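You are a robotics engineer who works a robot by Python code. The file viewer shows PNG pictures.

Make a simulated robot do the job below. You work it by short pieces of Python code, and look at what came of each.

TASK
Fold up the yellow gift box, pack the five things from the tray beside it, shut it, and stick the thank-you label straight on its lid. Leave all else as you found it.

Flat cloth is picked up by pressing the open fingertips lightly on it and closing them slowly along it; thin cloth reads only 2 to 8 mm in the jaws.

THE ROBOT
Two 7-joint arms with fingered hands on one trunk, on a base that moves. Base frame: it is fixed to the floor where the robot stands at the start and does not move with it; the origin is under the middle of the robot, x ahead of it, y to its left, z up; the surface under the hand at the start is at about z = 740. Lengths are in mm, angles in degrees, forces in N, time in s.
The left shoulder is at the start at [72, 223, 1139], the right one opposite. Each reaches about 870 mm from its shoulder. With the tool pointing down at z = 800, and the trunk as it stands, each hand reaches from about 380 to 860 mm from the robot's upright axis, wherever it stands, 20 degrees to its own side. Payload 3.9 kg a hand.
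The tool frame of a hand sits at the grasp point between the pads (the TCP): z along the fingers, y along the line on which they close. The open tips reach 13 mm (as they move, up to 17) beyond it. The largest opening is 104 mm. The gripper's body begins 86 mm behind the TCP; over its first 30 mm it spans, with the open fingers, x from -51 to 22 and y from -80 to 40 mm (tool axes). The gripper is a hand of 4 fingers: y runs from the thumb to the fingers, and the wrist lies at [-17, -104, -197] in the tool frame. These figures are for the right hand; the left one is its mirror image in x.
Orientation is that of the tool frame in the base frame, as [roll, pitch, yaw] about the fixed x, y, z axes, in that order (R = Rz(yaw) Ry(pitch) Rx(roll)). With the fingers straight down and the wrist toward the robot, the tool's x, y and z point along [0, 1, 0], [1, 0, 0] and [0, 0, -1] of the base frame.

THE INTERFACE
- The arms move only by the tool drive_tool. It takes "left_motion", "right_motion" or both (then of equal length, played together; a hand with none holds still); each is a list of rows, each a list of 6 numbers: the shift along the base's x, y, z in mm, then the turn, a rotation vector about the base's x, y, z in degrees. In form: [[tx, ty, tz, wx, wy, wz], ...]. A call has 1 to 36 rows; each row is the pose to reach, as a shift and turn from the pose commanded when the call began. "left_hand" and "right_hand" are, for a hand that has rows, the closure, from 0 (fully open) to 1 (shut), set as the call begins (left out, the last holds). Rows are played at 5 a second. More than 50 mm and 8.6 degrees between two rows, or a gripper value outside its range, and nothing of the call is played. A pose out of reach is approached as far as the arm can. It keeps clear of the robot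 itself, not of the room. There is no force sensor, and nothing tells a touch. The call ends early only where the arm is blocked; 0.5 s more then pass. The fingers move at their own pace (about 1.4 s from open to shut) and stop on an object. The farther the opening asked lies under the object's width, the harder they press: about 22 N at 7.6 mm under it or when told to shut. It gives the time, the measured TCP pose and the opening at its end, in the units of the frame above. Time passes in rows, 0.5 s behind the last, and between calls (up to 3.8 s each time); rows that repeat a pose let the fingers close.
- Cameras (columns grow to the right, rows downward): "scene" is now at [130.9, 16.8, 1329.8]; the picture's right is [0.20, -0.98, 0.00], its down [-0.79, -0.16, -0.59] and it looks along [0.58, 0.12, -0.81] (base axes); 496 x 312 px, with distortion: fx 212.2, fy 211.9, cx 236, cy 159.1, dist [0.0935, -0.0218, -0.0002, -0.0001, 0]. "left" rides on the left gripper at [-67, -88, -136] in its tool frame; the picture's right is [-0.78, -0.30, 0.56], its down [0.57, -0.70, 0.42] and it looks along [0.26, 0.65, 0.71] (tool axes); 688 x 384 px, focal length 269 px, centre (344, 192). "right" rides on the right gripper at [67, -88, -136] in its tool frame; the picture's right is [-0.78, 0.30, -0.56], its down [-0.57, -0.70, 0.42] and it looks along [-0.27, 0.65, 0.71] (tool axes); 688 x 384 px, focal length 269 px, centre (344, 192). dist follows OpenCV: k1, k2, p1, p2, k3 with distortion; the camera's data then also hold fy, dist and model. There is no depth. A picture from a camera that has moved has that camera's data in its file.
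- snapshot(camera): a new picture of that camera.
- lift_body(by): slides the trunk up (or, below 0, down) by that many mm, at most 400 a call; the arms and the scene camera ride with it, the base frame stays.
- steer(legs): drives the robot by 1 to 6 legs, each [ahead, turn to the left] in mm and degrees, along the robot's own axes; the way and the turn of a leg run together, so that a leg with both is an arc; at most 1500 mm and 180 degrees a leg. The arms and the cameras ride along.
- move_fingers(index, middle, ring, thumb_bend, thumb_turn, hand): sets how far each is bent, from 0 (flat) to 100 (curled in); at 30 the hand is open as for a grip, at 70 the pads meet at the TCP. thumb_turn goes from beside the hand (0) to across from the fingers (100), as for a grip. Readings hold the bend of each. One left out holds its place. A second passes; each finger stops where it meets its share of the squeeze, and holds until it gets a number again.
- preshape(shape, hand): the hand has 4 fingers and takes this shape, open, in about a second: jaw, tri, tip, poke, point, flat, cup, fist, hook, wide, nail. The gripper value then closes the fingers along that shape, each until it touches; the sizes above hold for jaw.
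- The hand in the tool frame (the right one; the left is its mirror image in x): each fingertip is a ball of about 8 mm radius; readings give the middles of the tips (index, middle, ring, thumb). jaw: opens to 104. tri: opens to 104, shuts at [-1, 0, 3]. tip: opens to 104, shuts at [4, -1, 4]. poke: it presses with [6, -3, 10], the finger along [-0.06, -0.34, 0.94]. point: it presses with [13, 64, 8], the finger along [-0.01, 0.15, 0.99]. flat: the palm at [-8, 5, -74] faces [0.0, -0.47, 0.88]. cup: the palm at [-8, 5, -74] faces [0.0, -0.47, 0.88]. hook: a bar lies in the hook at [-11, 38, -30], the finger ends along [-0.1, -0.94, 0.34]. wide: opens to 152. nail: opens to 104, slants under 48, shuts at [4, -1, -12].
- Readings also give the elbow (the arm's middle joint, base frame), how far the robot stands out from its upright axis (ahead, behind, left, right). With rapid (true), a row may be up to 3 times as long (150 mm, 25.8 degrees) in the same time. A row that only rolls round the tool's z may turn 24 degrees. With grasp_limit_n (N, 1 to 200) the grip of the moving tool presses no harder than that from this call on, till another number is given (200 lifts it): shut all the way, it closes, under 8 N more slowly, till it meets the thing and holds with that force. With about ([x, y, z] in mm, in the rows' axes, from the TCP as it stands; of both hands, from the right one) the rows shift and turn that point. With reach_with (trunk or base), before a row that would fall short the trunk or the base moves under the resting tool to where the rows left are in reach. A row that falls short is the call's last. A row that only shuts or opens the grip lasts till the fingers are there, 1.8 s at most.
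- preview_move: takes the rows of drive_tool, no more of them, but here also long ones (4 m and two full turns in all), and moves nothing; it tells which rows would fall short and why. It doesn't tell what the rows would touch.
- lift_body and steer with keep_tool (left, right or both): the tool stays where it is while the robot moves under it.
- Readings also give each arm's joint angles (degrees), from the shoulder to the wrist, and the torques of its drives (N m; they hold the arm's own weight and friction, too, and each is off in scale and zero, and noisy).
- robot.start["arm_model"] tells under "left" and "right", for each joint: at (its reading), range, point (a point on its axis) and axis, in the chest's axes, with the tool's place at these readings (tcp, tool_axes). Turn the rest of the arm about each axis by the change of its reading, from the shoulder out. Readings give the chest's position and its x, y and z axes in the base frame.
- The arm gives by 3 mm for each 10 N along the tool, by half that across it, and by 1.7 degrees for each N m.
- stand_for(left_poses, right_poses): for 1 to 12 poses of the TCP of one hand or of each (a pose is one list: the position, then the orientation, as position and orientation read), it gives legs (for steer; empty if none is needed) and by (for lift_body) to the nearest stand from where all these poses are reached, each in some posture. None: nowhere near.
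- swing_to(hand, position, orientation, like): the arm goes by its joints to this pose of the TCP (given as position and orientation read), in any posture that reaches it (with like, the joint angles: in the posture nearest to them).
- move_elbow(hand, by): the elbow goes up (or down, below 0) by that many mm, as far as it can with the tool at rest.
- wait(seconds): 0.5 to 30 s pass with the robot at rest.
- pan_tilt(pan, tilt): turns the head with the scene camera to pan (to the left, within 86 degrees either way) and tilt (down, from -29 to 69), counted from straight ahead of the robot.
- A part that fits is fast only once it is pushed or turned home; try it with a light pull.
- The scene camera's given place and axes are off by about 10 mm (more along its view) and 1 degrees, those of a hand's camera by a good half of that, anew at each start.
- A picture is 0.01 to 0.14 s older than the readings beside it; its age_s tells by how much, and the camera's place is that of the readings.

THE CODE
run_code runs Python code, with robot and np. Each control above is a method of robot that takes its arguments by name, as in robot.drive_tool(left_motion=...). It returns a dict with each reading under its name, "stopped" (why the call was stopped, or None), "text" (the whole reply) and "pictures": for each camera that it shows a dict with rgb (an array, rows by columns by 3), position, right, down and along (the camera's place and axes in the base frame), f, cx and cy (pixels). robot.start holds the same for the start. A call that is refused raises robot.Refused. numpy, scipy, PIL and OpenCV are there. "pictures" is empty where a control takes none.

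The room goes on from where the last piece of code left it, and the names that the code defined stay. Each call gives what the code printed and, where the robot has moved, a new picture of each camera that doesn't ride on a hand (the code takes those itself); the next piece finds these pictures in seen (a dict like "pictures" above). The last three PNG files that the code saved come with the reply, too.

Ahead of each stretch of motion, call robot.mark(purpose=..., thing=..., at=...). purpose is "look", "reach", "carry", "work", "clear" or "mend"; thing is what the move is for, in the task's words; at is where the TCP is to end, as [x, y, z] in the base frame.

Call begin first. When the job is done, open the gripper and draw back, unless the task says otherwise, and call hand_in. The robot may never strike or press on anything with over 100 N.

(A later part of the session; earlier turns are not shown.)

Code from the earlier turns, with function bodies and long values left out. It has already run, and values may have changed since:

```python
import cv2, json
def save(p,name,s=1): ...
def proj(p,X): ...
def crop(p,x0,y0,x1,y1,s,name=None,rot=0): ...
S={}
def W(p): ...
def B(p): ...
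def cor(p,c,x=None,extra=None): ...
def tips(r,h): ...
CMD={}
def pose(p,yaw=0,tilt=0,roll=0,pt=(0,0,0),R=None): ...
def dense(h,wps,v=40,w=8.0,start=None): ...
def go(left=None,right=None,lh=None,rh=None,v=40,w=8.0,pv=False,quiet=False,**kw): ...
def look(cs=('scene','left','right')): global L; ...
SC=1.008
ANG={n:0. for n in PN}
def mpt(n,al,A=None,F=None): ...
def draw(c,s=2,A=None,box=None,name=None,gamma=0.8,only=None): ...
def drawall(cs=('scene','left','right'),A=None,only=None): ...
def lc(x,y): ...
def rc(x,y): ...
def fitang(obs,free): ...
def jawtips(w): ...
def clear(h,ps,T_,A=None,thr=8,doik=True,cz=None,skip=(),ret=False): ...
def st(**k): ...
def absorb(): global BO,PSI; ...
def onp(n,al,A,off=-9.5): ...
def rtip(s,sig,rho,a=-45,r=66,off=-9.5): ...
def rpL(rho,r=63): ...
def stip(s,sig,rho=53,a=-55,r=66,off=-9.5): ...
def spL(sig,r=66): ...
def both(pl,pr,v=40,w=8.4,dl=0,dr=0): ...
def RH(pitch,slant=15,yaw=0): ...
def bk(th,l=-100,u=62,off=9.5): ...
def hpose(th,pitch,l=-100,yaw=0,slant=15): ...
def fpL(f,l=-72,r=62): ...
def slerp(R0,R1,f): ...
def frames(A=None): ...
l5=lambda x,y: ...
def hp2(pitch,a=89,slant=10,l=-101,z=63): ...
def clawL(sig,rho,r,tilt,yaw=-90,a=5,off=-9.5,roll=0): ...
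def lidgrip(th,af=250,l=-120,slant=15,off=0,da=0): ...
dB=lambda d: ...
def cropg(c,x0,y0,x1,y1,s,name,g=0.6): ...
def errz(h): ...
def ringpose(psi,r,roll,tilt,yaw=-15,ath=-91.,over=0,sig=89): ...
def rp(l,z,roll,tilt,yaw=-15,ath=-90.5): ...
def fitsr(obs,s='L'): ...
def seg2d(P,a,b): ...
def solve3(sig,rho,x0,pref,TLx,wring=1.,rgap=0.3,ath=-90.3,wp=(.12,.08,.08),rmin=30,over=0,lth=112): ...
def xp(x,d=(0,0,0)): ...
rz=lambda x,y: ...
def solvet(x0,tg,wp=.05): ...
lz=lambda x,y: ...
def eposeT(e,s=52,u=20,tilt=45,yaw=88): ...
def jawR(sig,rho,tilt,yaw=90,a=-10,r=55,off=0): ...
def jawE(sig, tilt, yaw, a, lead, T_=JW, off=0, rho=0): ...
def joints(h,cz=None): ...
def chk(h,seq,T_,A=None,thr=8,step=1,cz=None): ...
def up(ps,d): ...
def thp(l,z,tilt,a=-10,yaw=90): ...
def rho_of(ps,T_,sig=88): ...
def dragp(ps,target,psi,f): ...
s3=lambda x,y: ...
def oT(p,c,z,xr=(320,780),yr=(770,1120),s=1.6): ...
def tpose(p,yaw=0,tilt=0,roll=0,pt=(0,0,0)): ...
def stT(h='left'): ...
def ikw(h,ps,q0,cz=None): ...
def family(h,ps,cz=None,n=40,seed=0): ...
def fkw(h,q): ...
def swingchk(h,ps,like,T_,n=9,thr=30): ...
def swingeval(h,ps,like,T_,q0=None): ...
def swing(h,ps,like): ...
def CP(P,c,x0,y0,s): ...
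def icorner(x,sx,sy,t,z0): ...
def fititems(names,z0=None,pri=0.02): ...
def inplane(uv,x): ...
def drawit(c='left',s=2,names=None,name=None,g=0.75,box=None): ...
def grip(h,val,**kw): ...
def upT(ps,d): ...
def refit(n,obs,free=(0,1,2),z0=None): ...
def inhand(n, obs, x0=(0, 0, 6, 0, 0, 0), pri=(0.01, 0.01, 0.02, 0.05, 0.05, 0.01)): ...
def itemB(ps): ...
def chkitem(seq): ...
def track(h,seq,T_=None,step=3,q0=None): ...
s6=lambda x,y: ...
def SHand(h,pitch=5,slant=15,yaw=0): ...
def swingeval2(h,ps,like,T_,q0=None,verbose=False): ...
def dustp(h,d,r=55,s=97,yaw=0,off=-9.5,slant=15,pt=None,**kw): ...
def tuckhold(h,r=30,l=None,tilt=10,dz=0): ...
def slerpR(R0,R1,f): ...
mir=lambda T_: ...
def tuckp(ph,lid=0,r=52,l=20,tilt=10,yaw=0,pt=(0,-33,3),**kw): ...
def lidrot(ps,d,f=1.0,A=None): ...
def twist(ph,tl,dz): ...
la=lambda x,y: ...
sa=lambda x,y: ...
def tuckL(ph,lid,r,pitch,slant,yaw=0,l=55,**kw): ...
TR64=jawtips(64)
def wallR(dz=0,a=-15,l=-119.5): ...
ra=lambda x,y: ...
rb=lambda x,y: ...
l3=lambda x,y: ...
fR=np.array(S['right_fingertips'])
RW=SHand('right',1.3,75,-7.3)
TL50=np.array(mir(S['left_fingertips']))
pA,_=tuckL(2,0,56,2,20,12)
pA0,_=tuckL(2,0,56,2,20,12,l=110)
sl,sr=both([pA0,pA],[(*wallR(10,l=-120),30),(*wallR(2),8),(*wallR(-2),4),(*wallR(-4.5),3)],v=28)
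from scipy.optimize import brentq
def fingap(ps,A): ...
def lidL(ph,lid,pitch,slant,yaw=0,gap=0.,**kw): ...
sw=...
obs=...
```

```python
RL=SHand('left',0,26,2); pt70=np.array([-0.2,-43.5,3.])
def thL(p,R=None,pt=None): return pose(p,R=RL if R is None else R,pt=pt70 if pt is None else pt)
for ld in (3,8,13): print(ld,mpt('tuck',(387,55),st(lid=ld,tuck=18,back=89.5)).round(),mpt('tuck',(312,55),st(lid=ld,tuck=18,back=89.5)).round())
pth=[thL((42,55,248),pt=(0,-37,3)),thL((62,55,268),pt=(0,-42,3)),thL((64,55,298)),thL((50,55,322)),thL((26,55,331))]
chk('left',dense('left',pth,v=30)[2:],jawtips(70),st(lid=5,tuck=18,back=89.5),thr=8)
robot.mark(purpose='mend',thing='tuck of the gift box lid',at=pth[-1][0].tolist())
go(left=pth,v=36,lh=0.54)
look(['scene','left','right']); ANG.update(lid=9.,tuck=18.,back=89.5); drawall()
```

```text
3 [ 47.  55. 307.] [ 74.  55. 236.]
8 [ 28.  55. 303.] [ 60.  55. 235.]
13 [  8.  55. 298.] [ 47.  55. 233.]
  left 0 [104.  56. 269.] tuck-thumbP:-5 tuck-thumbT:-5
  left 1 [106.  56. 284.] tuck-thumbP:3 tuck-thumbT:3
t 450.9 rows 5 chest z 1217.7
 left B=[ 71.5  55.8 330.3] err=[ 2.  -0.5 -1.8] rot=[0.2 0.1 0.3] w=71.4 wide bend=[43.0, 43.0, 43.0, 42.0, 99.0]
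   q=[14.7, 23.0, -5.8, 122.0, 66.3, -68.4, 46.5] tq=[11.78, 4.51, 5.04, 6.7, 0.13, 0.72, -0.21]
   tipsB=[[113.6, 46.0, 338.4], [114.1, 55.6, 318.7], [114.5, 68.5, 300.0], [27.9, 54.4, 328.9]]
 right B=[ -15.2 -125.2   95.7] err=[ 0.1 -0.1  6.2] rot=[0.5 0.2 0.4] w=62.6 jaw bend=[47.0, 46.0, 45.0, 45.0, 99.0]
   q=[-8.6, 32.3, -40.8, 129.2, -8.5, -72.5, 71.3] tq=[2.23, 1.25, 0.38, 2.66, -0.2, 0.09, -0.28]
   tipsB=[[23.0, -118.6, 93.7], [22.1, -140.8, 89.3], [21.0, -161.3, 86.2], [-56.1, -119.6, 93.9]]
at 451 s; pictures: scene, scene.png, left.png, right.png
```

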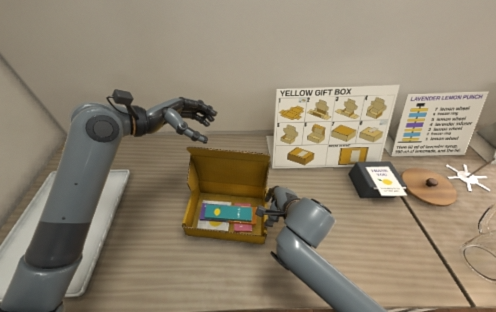

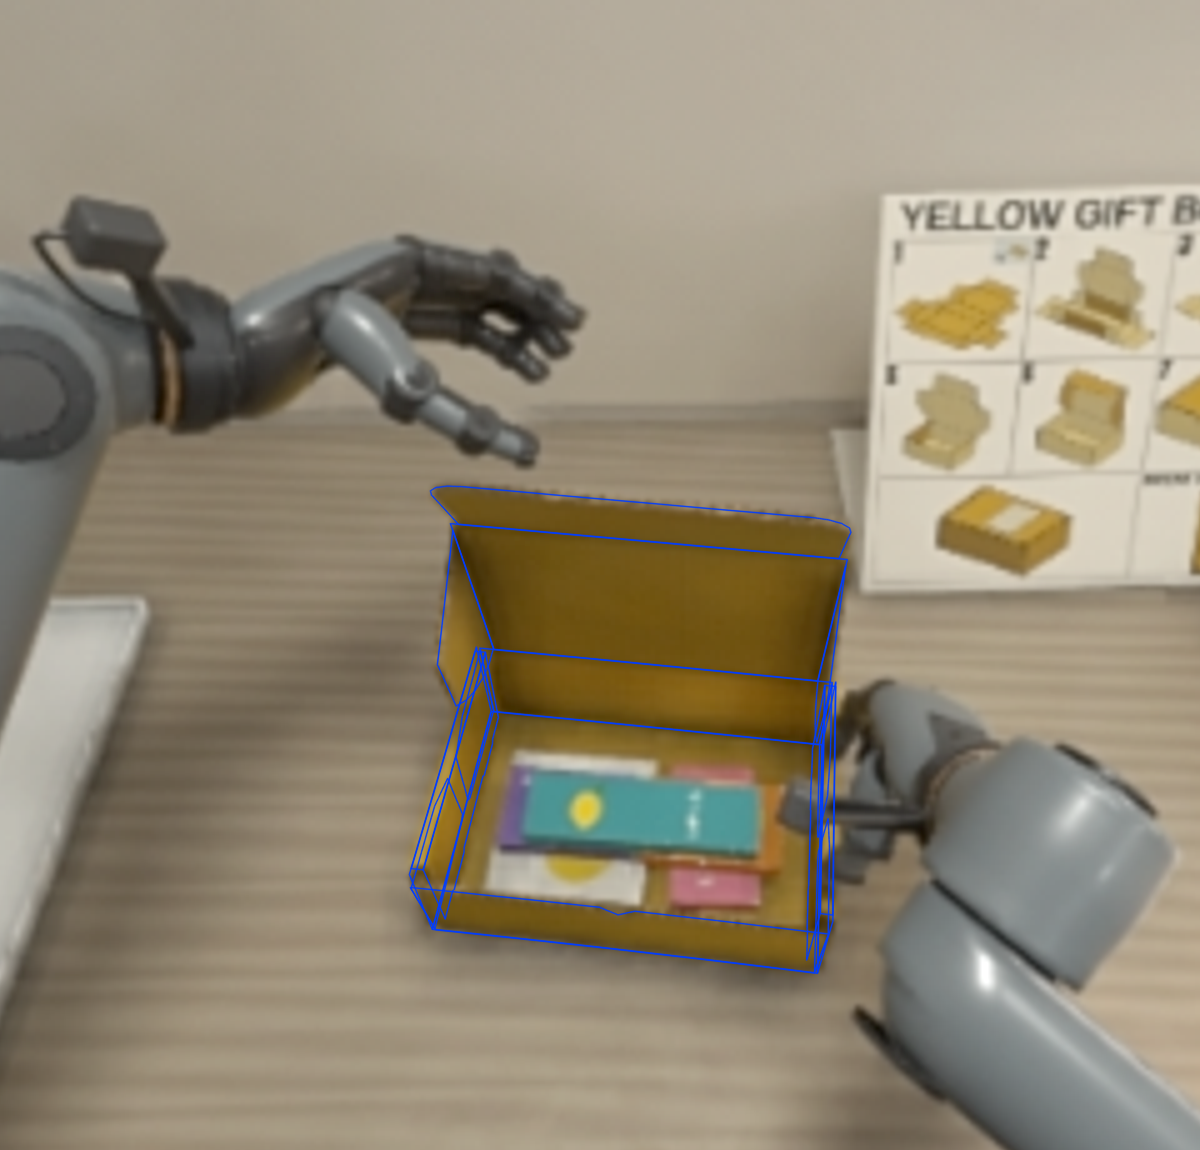

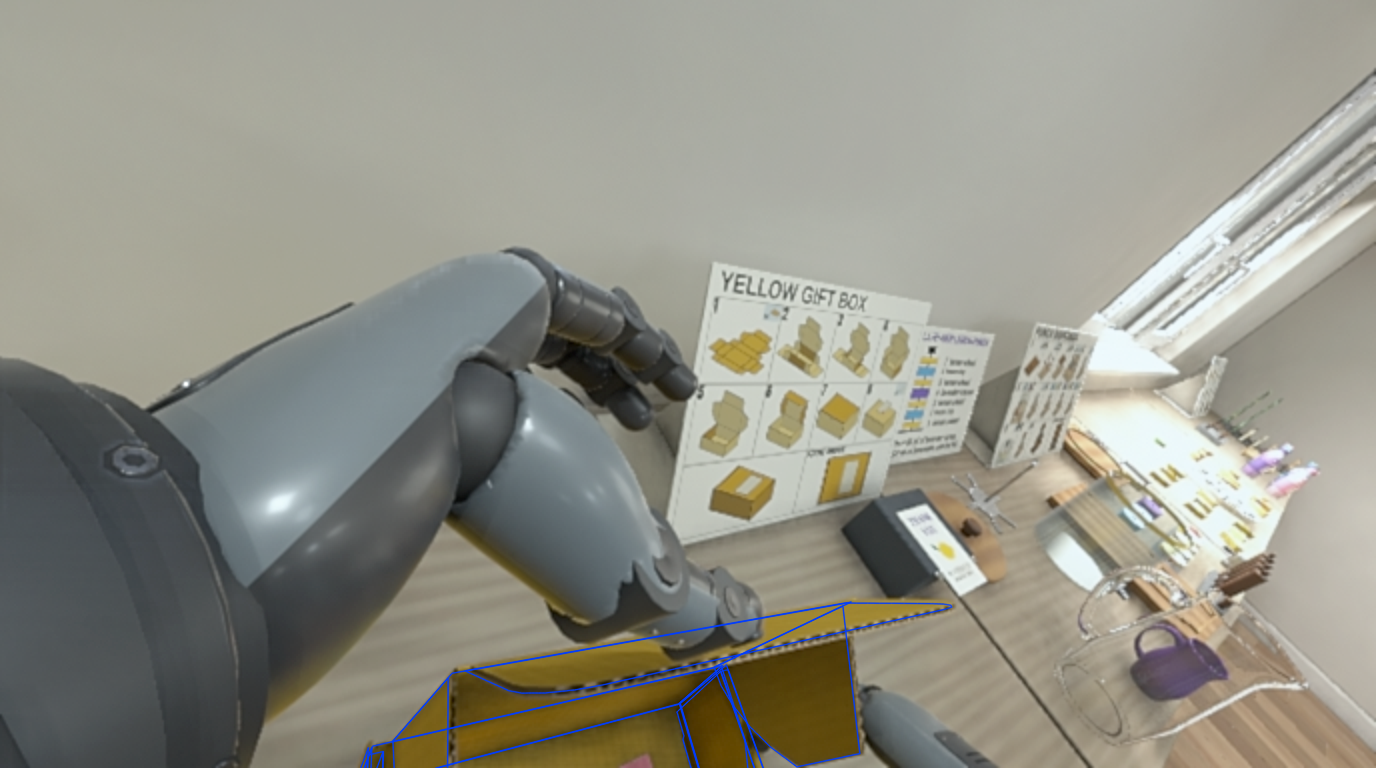

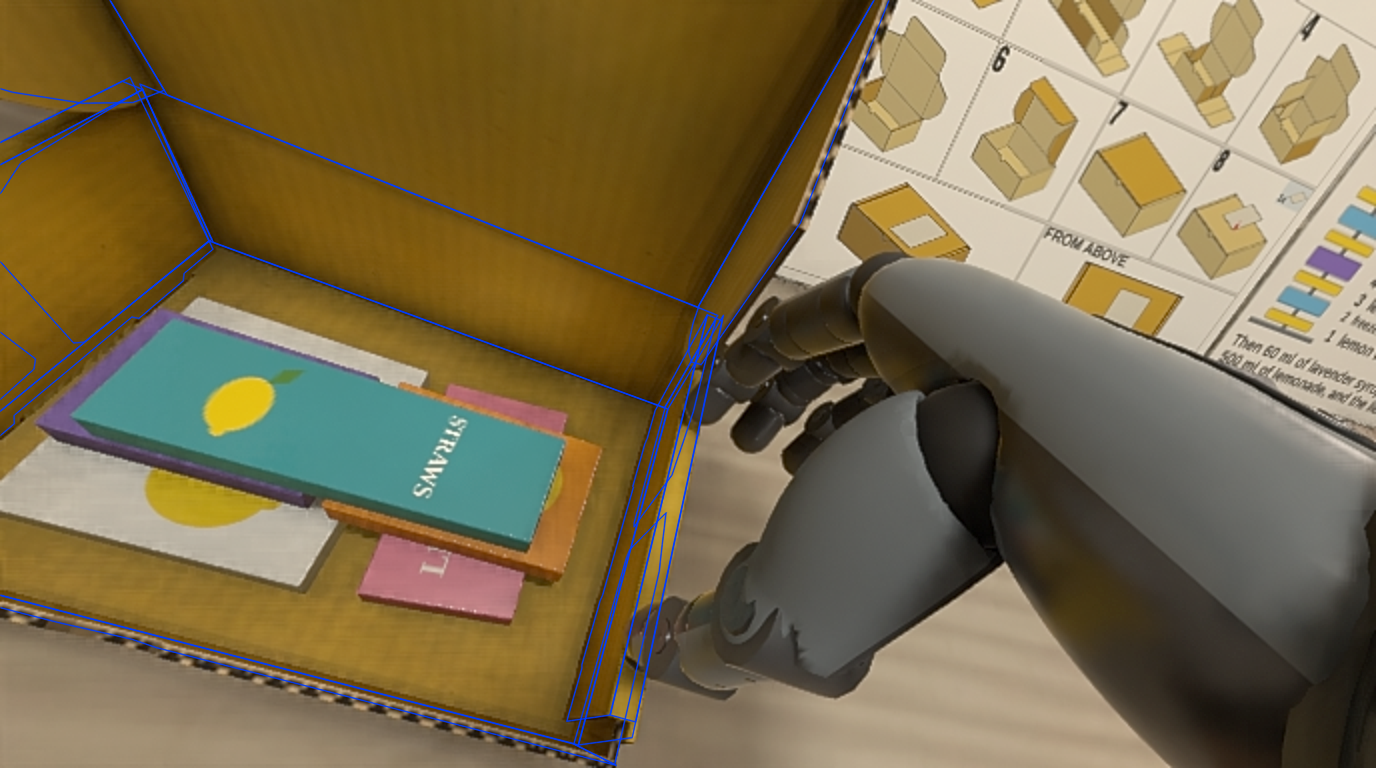

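```python
cL=cor(L['left'],'left'); th=tips(S,'left')[3]
im=np.array(crop(L['left'],280,250,440,370,7)); im=(255*(im/255.)**0.6).astype(np.uint8)
def dot(P,col,r=3):
    uv=(proj(cL,P)[0]-[280,250]+0.5)*7; cv2.circle(im,(int(uv[0]),int(uv[1])),r,col,1,cv2.LINE_AA)
dist=np.dot(th-np.array(cL['position']),np.array(cL['along'])); dot(th,(255,0,0),int(8*269/dist*7))
for l_ in (30,45,55,65,80): dot(W(mpt('tuck',(387,l_))),(0,0,255),5)
save(im,'a.png')
pt70=np.array(S['left_fingertips'][3]); print(pt70, mpt('tuck',(387,55)).round(1))
def cornerL(ph,lid,nrm=100,pitch=0,slant=26,yaw=2,l=55,**kw):
    A=st(tuck=ph,lid=lid,**kw); c=onp('tuck',(387,l),A,-1.0)
    face=A['back']-90+lid+ph
    if face<=nrm: p=c+8*np.array([np.cos(np.radians(nrm)),0,np.sin(np.radians(nrm))])
    else: p=onp('tuck',(387-8*np.radians(face-nrm),l),A,-9.3)
    return pose(p,R=SHand('left',pitch,slant,yaw),pt=pt70),A
for a_ in [(18,9),(26,10),(36,12),(48,14),(60,17),(72,20),(84,23),(96,25)]:
    pitch=-max(0,(a_[0]-48))*0.35
    ps,A=cornerL(*a_,nrm=100-pitch,pitch=pitch); g,s=fingap(ps,A); print(a_,B(ps[0]+ps[1]@pt70).round(1),g.round(1),s.round(),clear('left',ps,jawtips(71),A,thr=5,doik=False))
```

```text
[  0.1 -43.6   3.1] [ 23.6  55.4 302.3]
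(18, 9) [ 23.2  55.4 310.6] [54.  51.7 49.4] [230. 211. 193.] tuck-thumbT:-1
(26, 10) [ 10.2  55.4 304.2] [44.2 41.6 39. ] [225. 206. 187.] tuck-thumbT:-0
(36, 12) [ -7.1  55.4 292.9] [32.9 29.6 26.3] [216. 196. 178.] tuck-thumbT:-0
(48, 14) [-23.3  55.4 276.9] [21.  17.  13.1] [202. 183. 165.] tuck-thumbT:-0
(60, 17) [-39.   55.4 256.3] [11.6  8.   4.4] [192. 172. 154.] tuck-thumbT:-0
(72, 20) [-49.6  55.4 234.1] [ 5.   1.8 -1.4] [179. 160. 141.] lid-ringT:-0 lid-middleT:4 tuck-thumbT:0 tuck-middleT:4
(84, 23) [-54.9  55.4 211.4] [ 1.4 -1.3 -4.2] [166. 146. 128.] lid-ringT:-3 lid-middleT:-0 tuck-thumbT:0 tuck+middleT:3 dustL-ringP:4
(96, 25) [-53.5  55.4 192.3] [ 1.  -1.  -3.1] [154. 134. 115.] lid-ringT:-2 lid-middleT:-0 tuck-thumbT:0 tuck+indexT:2 dustL-ringP:4
at 451 s; pictures: a.png
```

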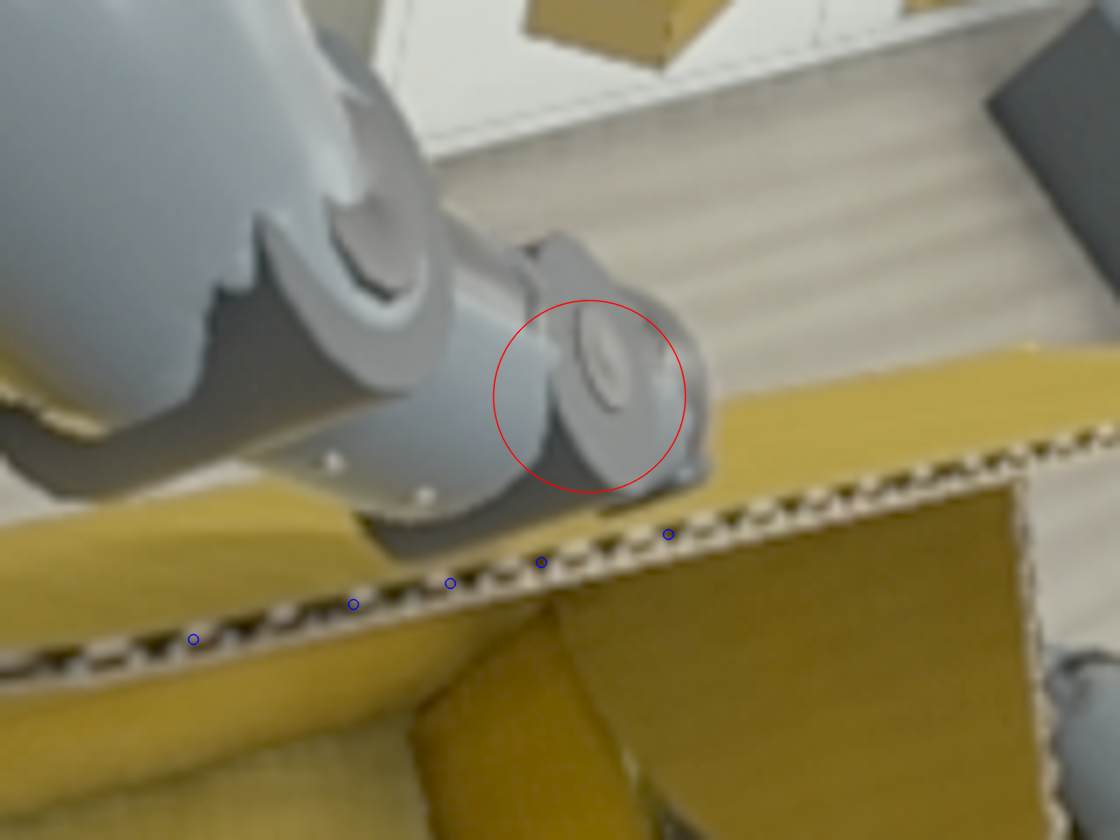

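```python
seq=[up(cornerL(18,9,nrm=102)[0],(0,0,8)),up(cornerL(18,9,nrm=102)[0],(0,0,1.5))]
for ph,ld in [(21,9),(26,9.5),(32,10.5),(39,12),(46,13.5),(53,15),(60,17)]:
    pitch=-max(0,(ph-40))*0.35; seq.append(cornerL(ph,ld,nrm=102-pitch,pitch=pitch)[0])
robot.mark(purpose='work',thing='tuck of the gift box lid',at=seq[-1][0].tolist())
go(left=seq,v=30)
look(['scene','left','right']); ANG.update(lid=17.,tuck=60.); drawall()
```

```text
t 453.2 rows 9 chest z 1218.3
 left B=[  2.3  55.2 264.6] err=[-1.3 -1.5  1.7] rot=[-0.1  0.1 -0. ] w=72.2 wide bend=[43.0, 43.0, 43.0, 41.0, 100.0]
   q=[-5.1, 20.6, -6.1, 130.8, 67.9, -60.4, 29.5] tq=[5.78, 3.65, 3.43, 6.39, -0.26, 0.59, -0.49]
   tipsB=[[42.9, 45.2, 277.8], [45.9, 54.7, 258.3], [48.6, 67.4, 239.6], [-41.5, 53.8, 256.4]]
 right B=[ -17.  -125.2   96.1] err=[-1.7 -0.1  6.6] rot=[0.3 0.3 0.4] w=63.3 jaw bend=[46.0, 46.0, 45.0, 46.0, 99.0]
   q=[-8.5, 32.2, -40.8, 129.1, -8.4, -72.6, 71.3] tq=[2.35, 1.23, 0.31, 3.35, -0.07, -0.04, -0.34]
   tipsB=[[22.6, -119.1, 93.1], [20.3, -140.8, 89.7], [19.3, -161.4, 86.6], [-57.9, -119.7, 94.3]]
at 453 s; pictures: scene, scene.png, left.png, right.png
```

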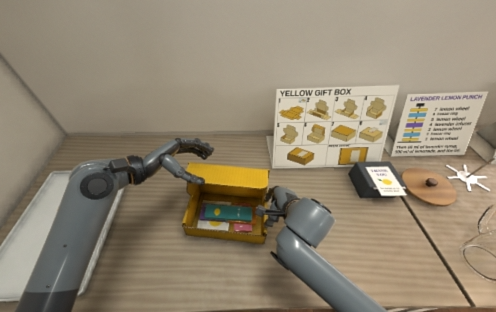

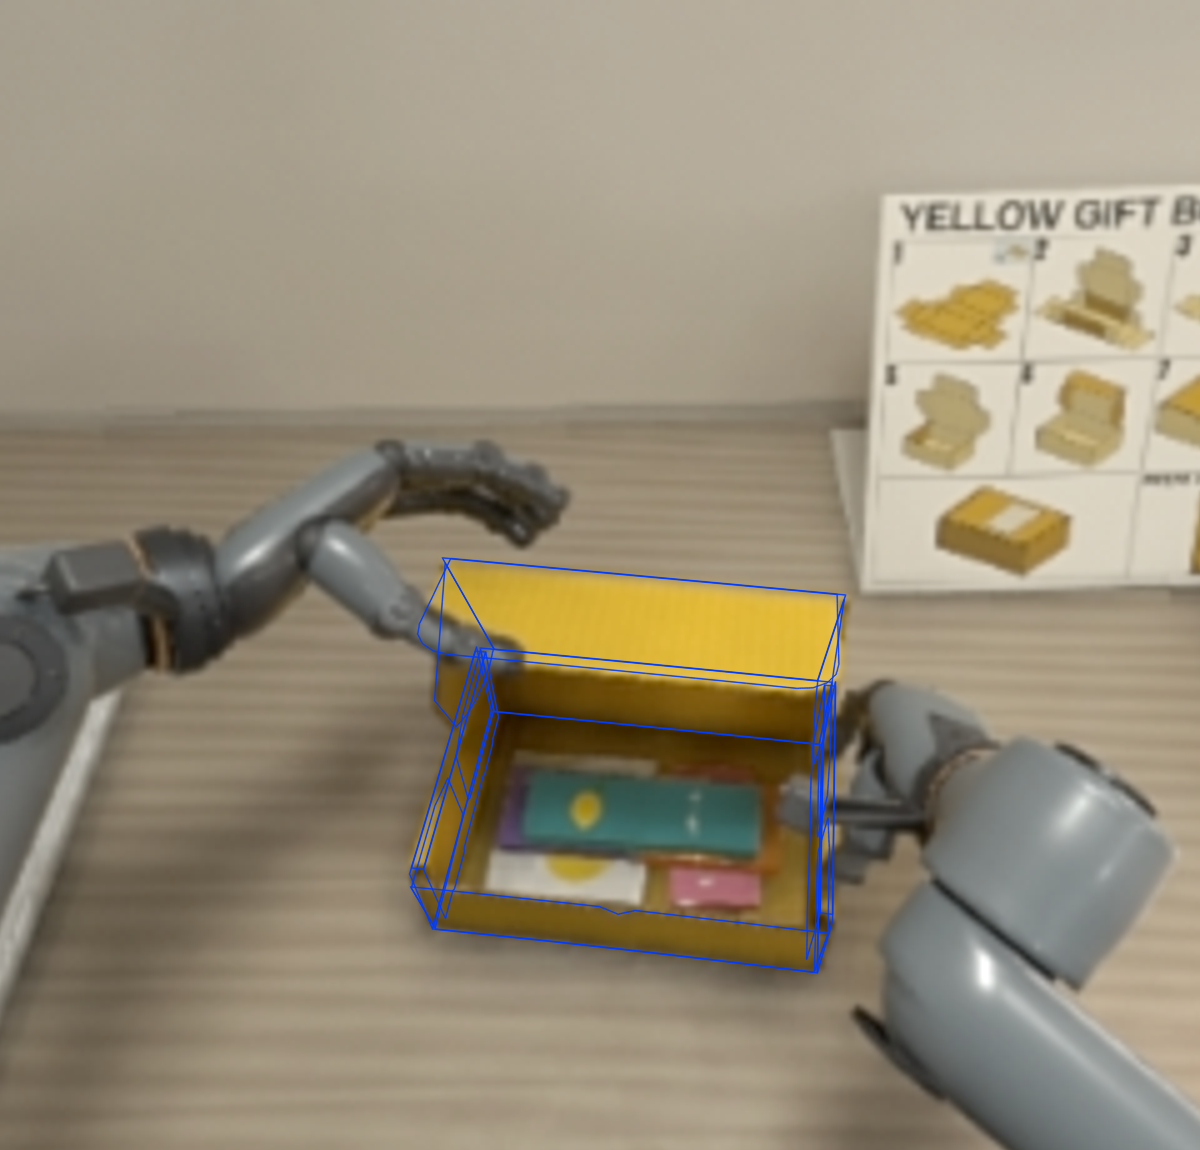

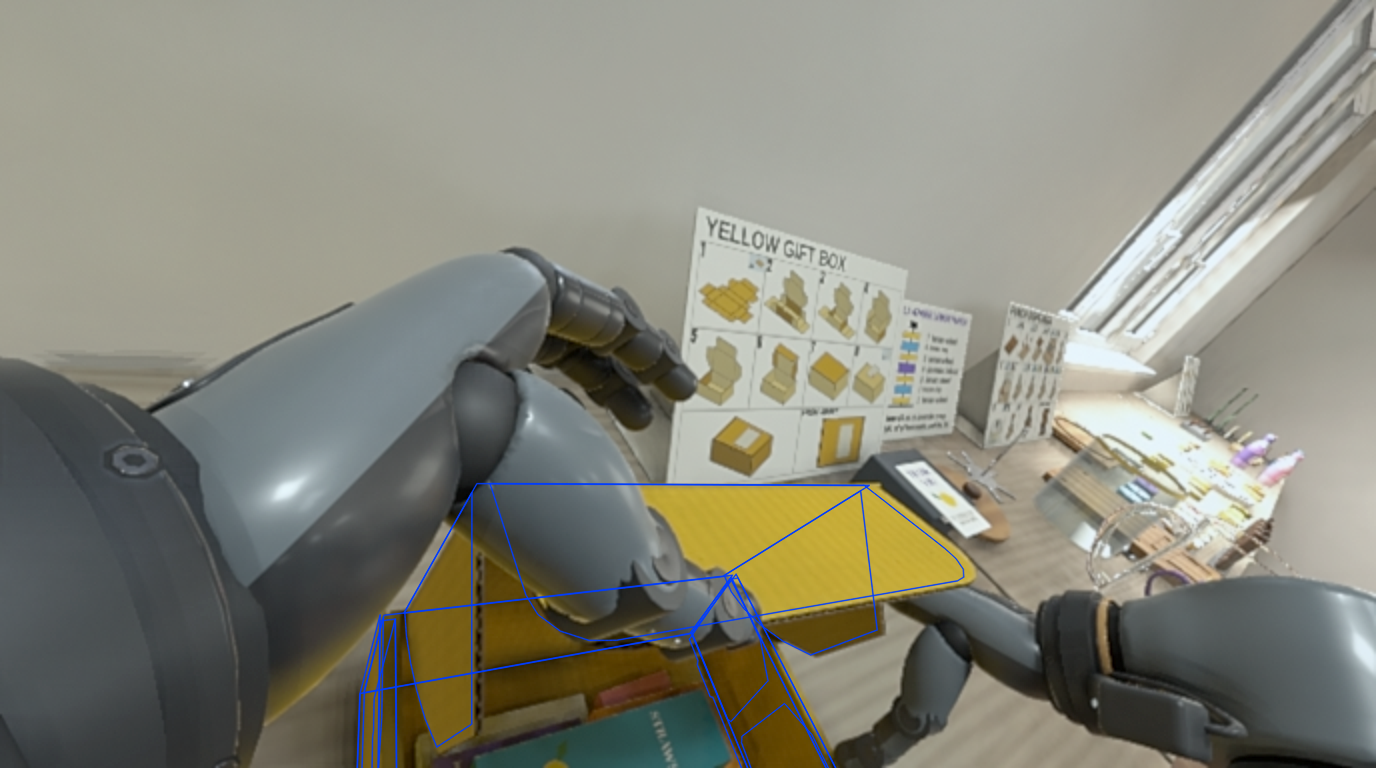

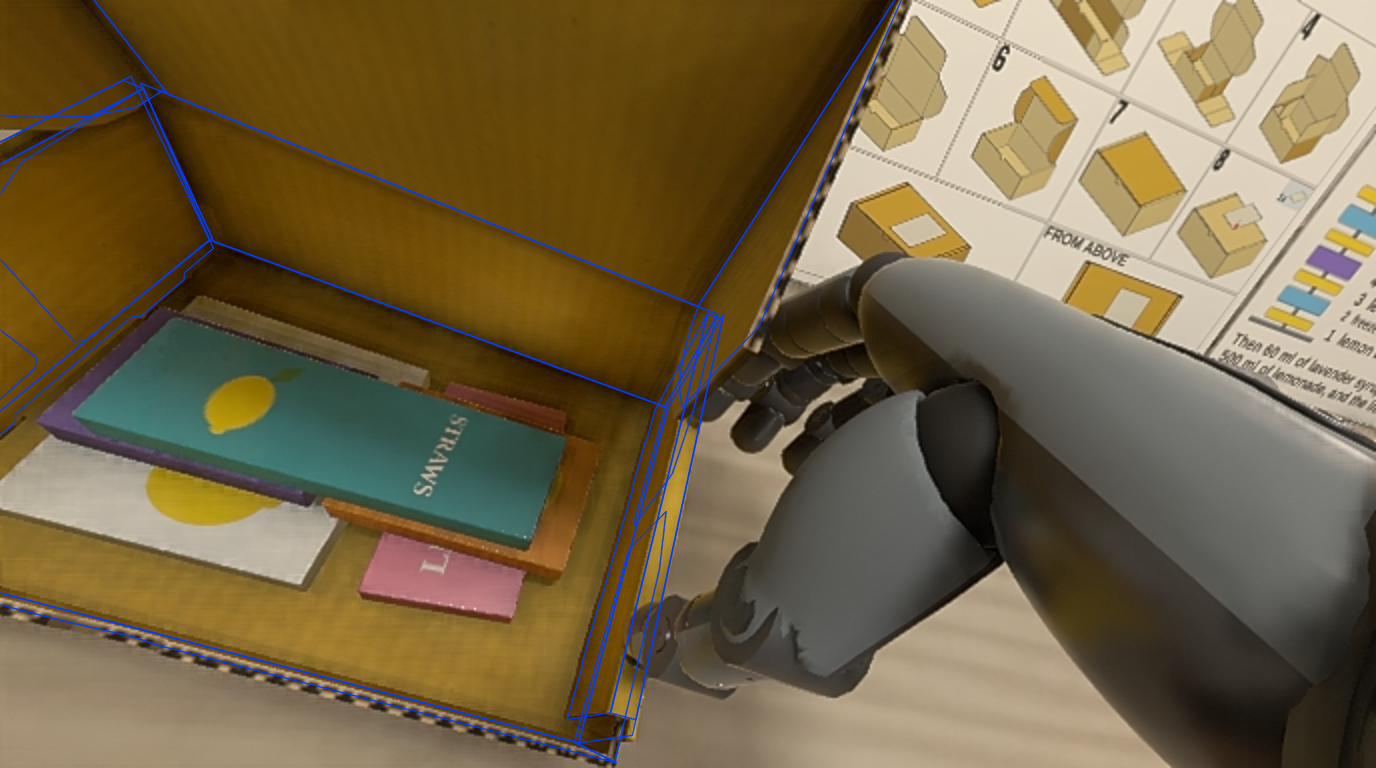

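```python
ptT=np.array(S['left_fingertips'][3]); print(ptT); TL71=np.array(mir(S['left_fingertips']))
def lidP(ph,lid,r,slant,yaw=2,gap=0.,**kw):
    f=lambda p:fingap(*tuckL(ph,lid,r,p,slant,yaw,**kw))[0].min()-gap
    lo=-(lid+8)
    p=lo if f(lo)<0 else brentq(f,lo,25)
    ps,A=tuckL(ph,lid,r,p,slant,yaw,**kw); return ps,A,p
q=np.array(S['left_joint angles'])
for a_ in [(72,20,74,27),(83,24,72,28),(93,29,69,30),(100,36,65,33),(102,45,59,37),(103,54,54,41),(103,60,52,43),(103,66,50,45),(102,70,48,46)]:
    ps,A,p=lidP(*a_); g,s=fingap(ps,A); q,e,P=ikw('left',ps,q)
    print(a_,'pitch',round(p,1),g.round(1),s.round(),'tip',mpt('tuck',(387,0),A).round(),q.round(),clear('left',ps,TL71,A,thr=5,doik=False,skip=('lid',)),clear('right',CMD['right'],TR64,A,thr=5,doik=False,skip=('efR','ebR','sideR','roR','brR')))
```

```text
[  1.3 -44.3   3.9]
(72, 20, 74, 27) pitch -4.6 [8.8 4.3 0. ] [174. 155. 137.] tip [-47.   0. 225.] [ -6.  21.  -7. 129.  67. -61.  29.] tuck-thumbT:-0 tuck-middleT:4 
(83, 24, 72, 28) pitch -12.1 [ 6.4  3.2 -0. ] [166. 147. 129.] tip [-54.   0. 202.] [-11.  20.  -7. 129.  70. -55.  16.] tuck-thumbT:-0 dustR-indexT:4
(93, 29, 69, 30) pitch -15.7 [7.1 3.5 0. ] [151. 133. 115.] tip [-58.   0. 178.] [-14.  19.  -8. 128.  71. -52.   9.] tuck-thumbT:-0 dustR-indexT:4
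(100, 36, 65, 33) pitch -17.8 [ 9.7  4.8 -0. ] [136. 118. 102.] tip [-63.   0. 154.] [-16.  19.  -9. 128.  70. -50.   4.] tuck-thumbT:0 dustR-indexT:3
(102, 45, 59, 37) pitch -19.9 [12.9  6.3  0. ] [124. 108.  93.] tip [-70.   0. 129.] [-19.  18. -11. 128.  67. -47.  -1.] tuck-thumbT:0 dustR-indexT:3
(103, 54, 54, 41) pitch -23.5 [14.8  7.  -0. ] [116. 102.  88.] tip [-75.   0. 104.] [-22.  18. -13. 128.  66. -43.  -7.] tuck-thumbT:-0 dustR-indexT:3
(103, 60, 52, 43) pitch -27.4 [15.2  7.2 -0. ] [114. 100.  87.] tip [-76.   0.  88.] [-24.  18. -13. 128.  69. -39. -16.] tuck-thumbT:0 dustR-indexT:2 dustR-thumbT:5
(103, 66, 50, 45) pitch -31.3 [15.6  7.4 -0. ] [111.  98.  86.] tip [-76.   0.  71.] [-26.  18. -14. 126.  74. -36. -25.] tuck-thumbT:-0 dustR-indexT:2 dustR-thumbT:4
(102, 70, 48, 46) pitch -33.5 [16.1  7.6  0. ] [110.  97.  86.] tip [-76.   0.  61.] [-27.  18. -13. 125.  78. -34. -32.] front+thumbT:-0 tuck-thumbT:0 lid+indexT:4 dustR-indexT:2 dustR-thumbT:3
at 453 s; pictures: none, as the robot has not moved
```

```python
seq=[lidP(*a_)[0] for a_ in [(68,19,74.5,26.5),(76,21,73.5,27),(84,24,72,28),(92,28.5,69,30),(98,34,66,32),(101,40,62,35),(102,46,58.5,37)]]
seq[0]=cornerL(68,19,nrm=110,pitch=-7.5)[0]; seq[1]=tuckL(76,21,74,-9,27,2)[0]
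print([B(p[0]+p[1]@ptT).round(1) for p in seq])
robot.mark(purpose='work',thing='lid of the gift box',at=seq[-1][0].tolist())
go(left=seq,v=30)
look(['scene','left','right']); ANG.update(lid=46.,tuck=102.); drawall()
```

```text
[array([-47.6,  55.3, 240. ]), array([-49.2,  55.4, 227.5]), array([-53.6,  55.4, 210.7]), array([-57.5,  55.4, 191.6]), array([-61.5,  55.4, 173.6]), array([-65.5,  55.4, 158.7]), array([-70.1,  55.4, 145.3])]
t 455.1 rows 7 chest z 1218.3
 left B=[-30.4  55.7 167.7] err=[-0.7 -0.7  3.8] rot=[-0.3 -0.3 -0. ] w=70.7 wide bend=[43.0, 43.0, 42.0, 43.0, 99.0]
   q=[-19.5, 19.0, -11.2, 128.8, 68.1, -45.8, -1.5] tq=[2.61, 3.75, 3.55, 6.31, -0.31, 0.28, -0.27]
   tipsB=[[6.5, 44.6, 188.7], [13.5, 57.4, 172.4], [21.4, 73.2, 158.8], [-72.9, 55.0, 149.0]]
 right B=[ -16.9 -125.4   96.1] err=[-1.6 -0.3  6.6] rot=[0.4 0.3 0.4] w=62.9 jaw bend=[46.0, 46.0, 45.0, 46.0, 99.0]
   q=[-8.5, 32.2, -40.8, 129.1, -8.4, -72.6, 71.3] tq=[2.16, 1.07, 0.48, 3.34, -0.19, 0.01, -0.33]
   tipsB=[[22.6, -119.2, 93.1], [20.4, -141.0, 89.7], [19.3, -161.6, 86.6], [-57.8, -119.9, 94.3]]
at 455 s; pictures: scene, scene.png, left.png, right.png
```

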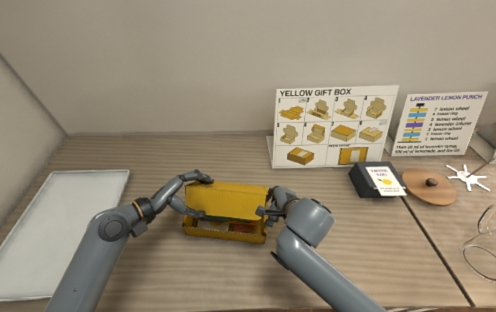

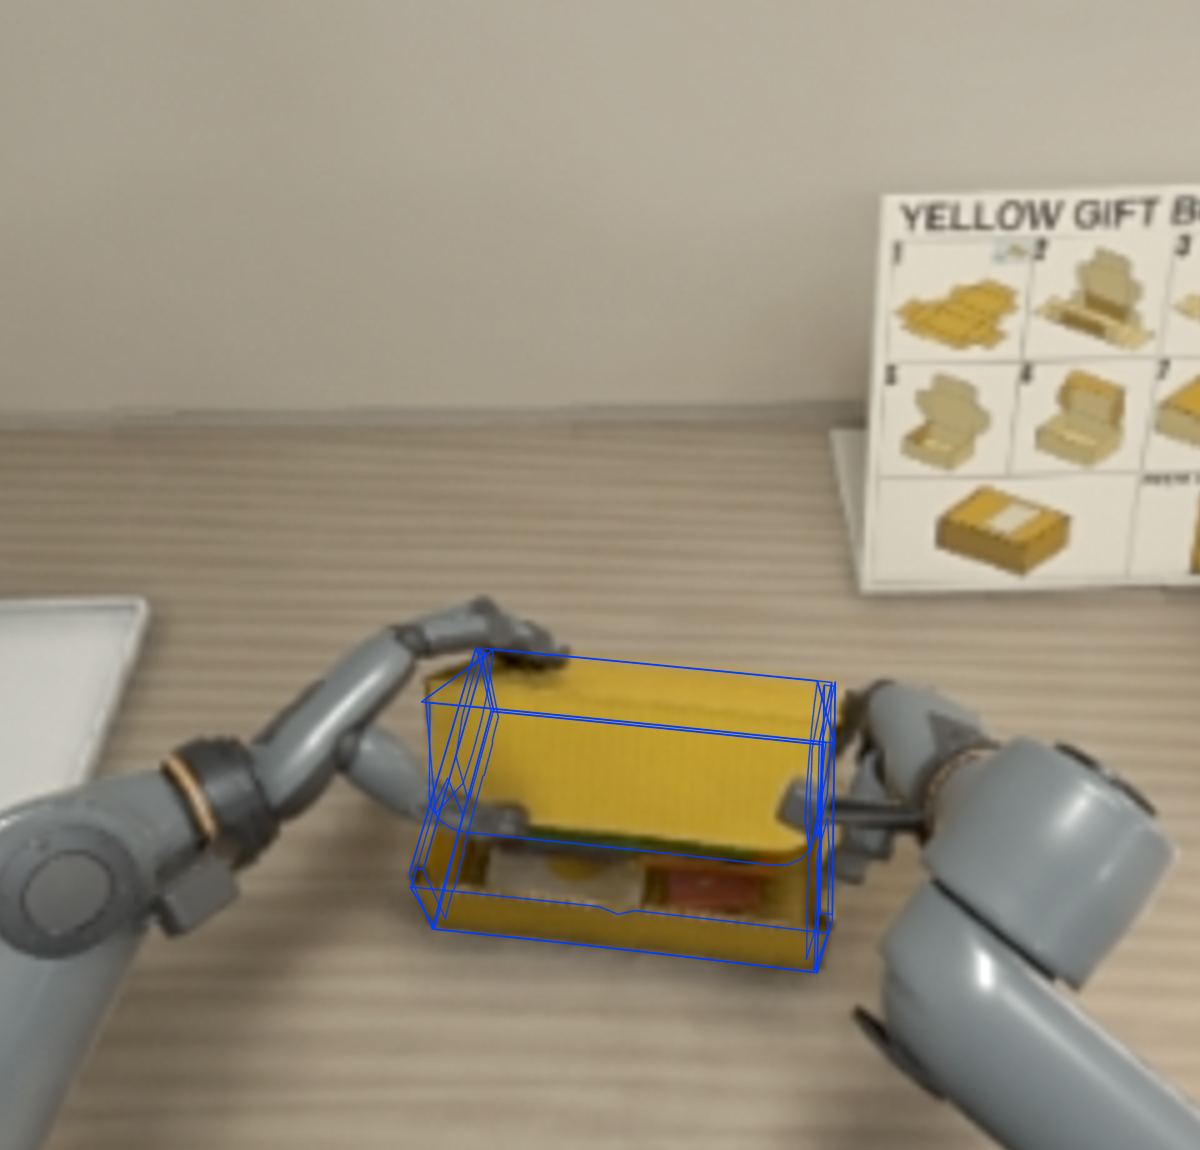

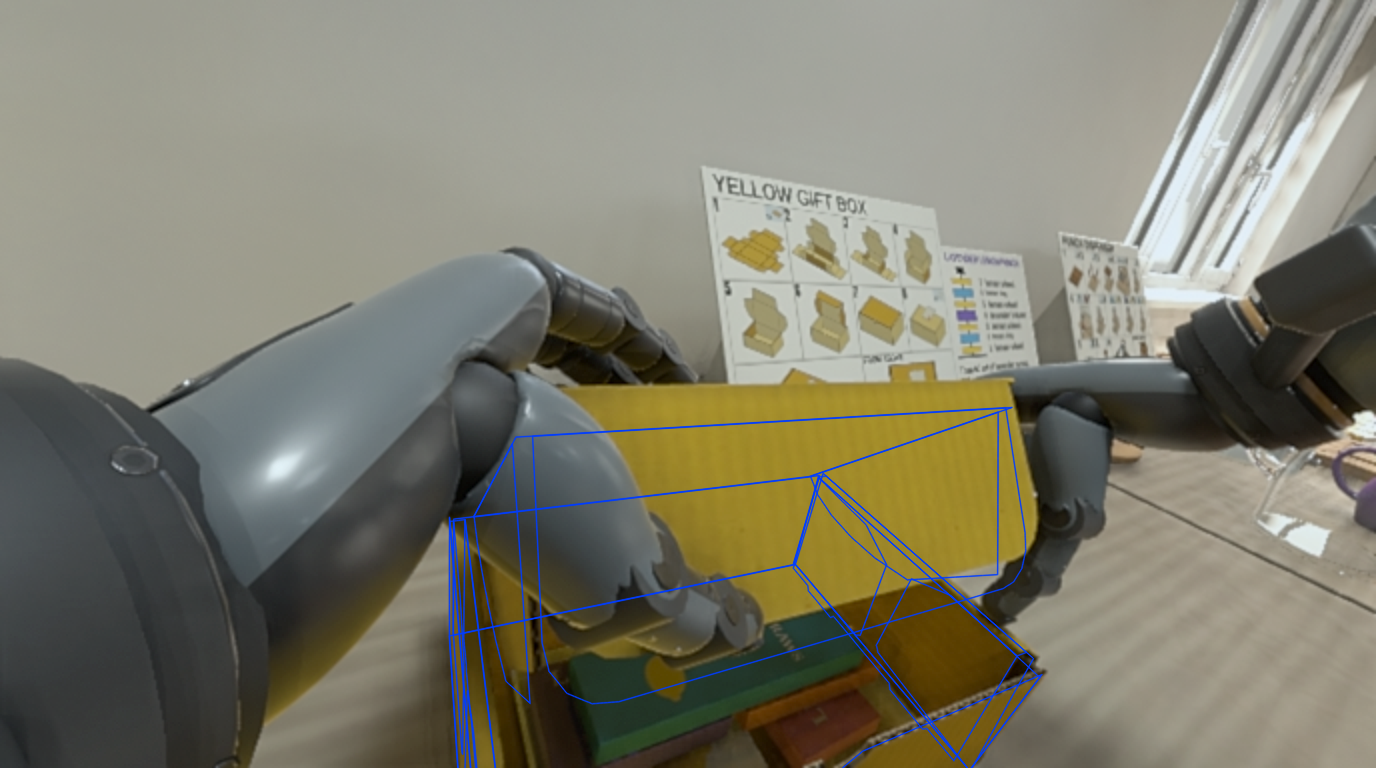

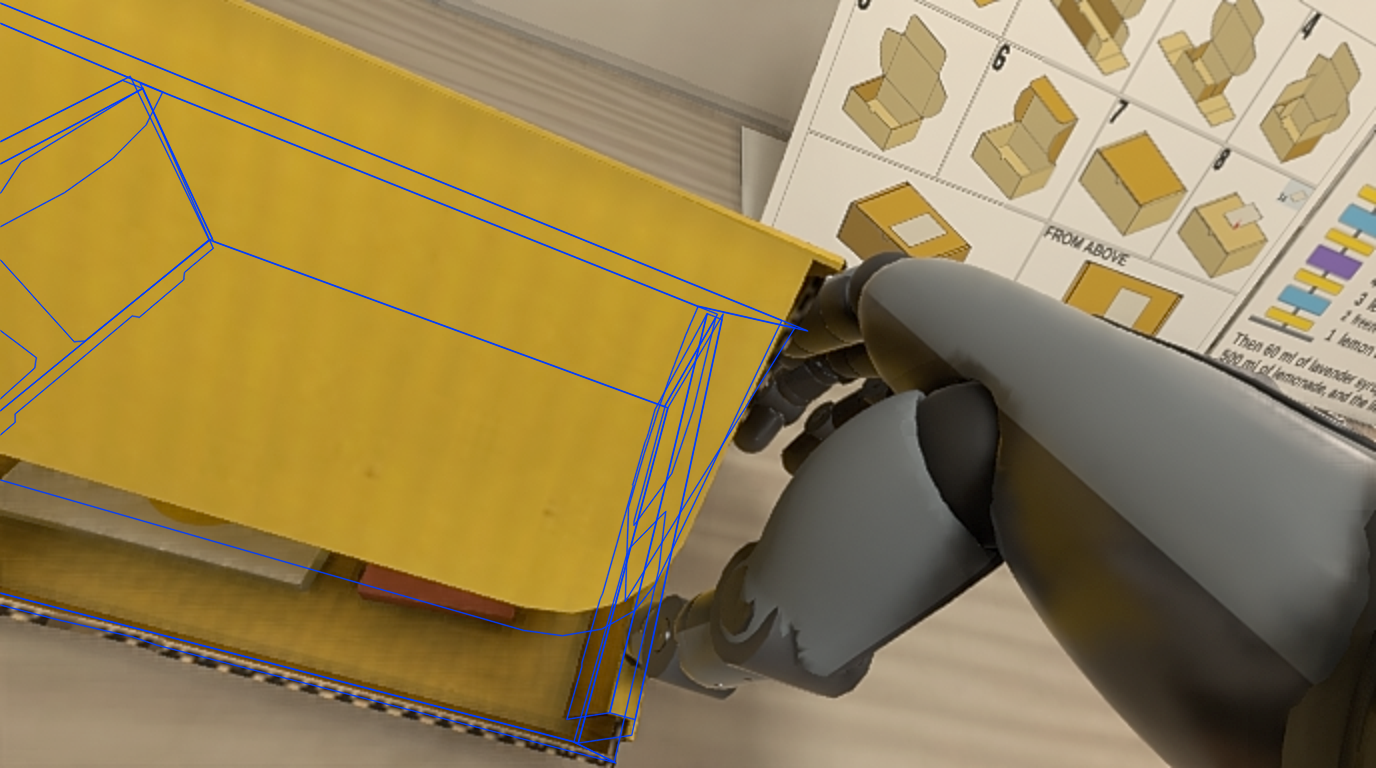

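```python
cropg('left',210,170,540,384,4,'a.png',0.5)
obs=[(lc(1012,381),'lid',(312,-108.5)),(rc(842,265),'lid',(312,-108.5)),(rc(812,263),'tuck',(314,-104)),(rc(662,578),'tuck',(374.5,-102.5)),(rc(575,612),'tuck',(386,-88)),(lc(1028,548),'tuck',(376,-102)),(lc(535,668),'dustL',(281,179))]
fitang(obs,['lid','tuck','back','dustL'])
draw('left',2); draw('right',2)
P=B(tips(S,'left')); F=frames()
for n in ('lid','tuck'): R,t=F[n]; print(n,((P-t)@R).round(1))
```

```text
{'lid': 36.9, 'tuck': 104.5, 'back': 93.2, 'dustL': 93.4} res px [-1.6  0.6 -0.  -0.8 -1.4  0.8 -3.8  0.6 -8.9 -3.3  0.8 -9.9  0.8  2.6]
lid [[285.9  44.6 -16.8]
 [269.   57.4 -11.6]
 [253.4  73.2  -8.9]
 [306.6  55.   69.6]]
tuck [[305.4  44.6  31.9]
 [314.7  57.4  47. ]
 [321.2  73.2  61.3]
 [383.8  55.   -9.8]]
at 455 s; pictures: a.png, left.png, right.png
```

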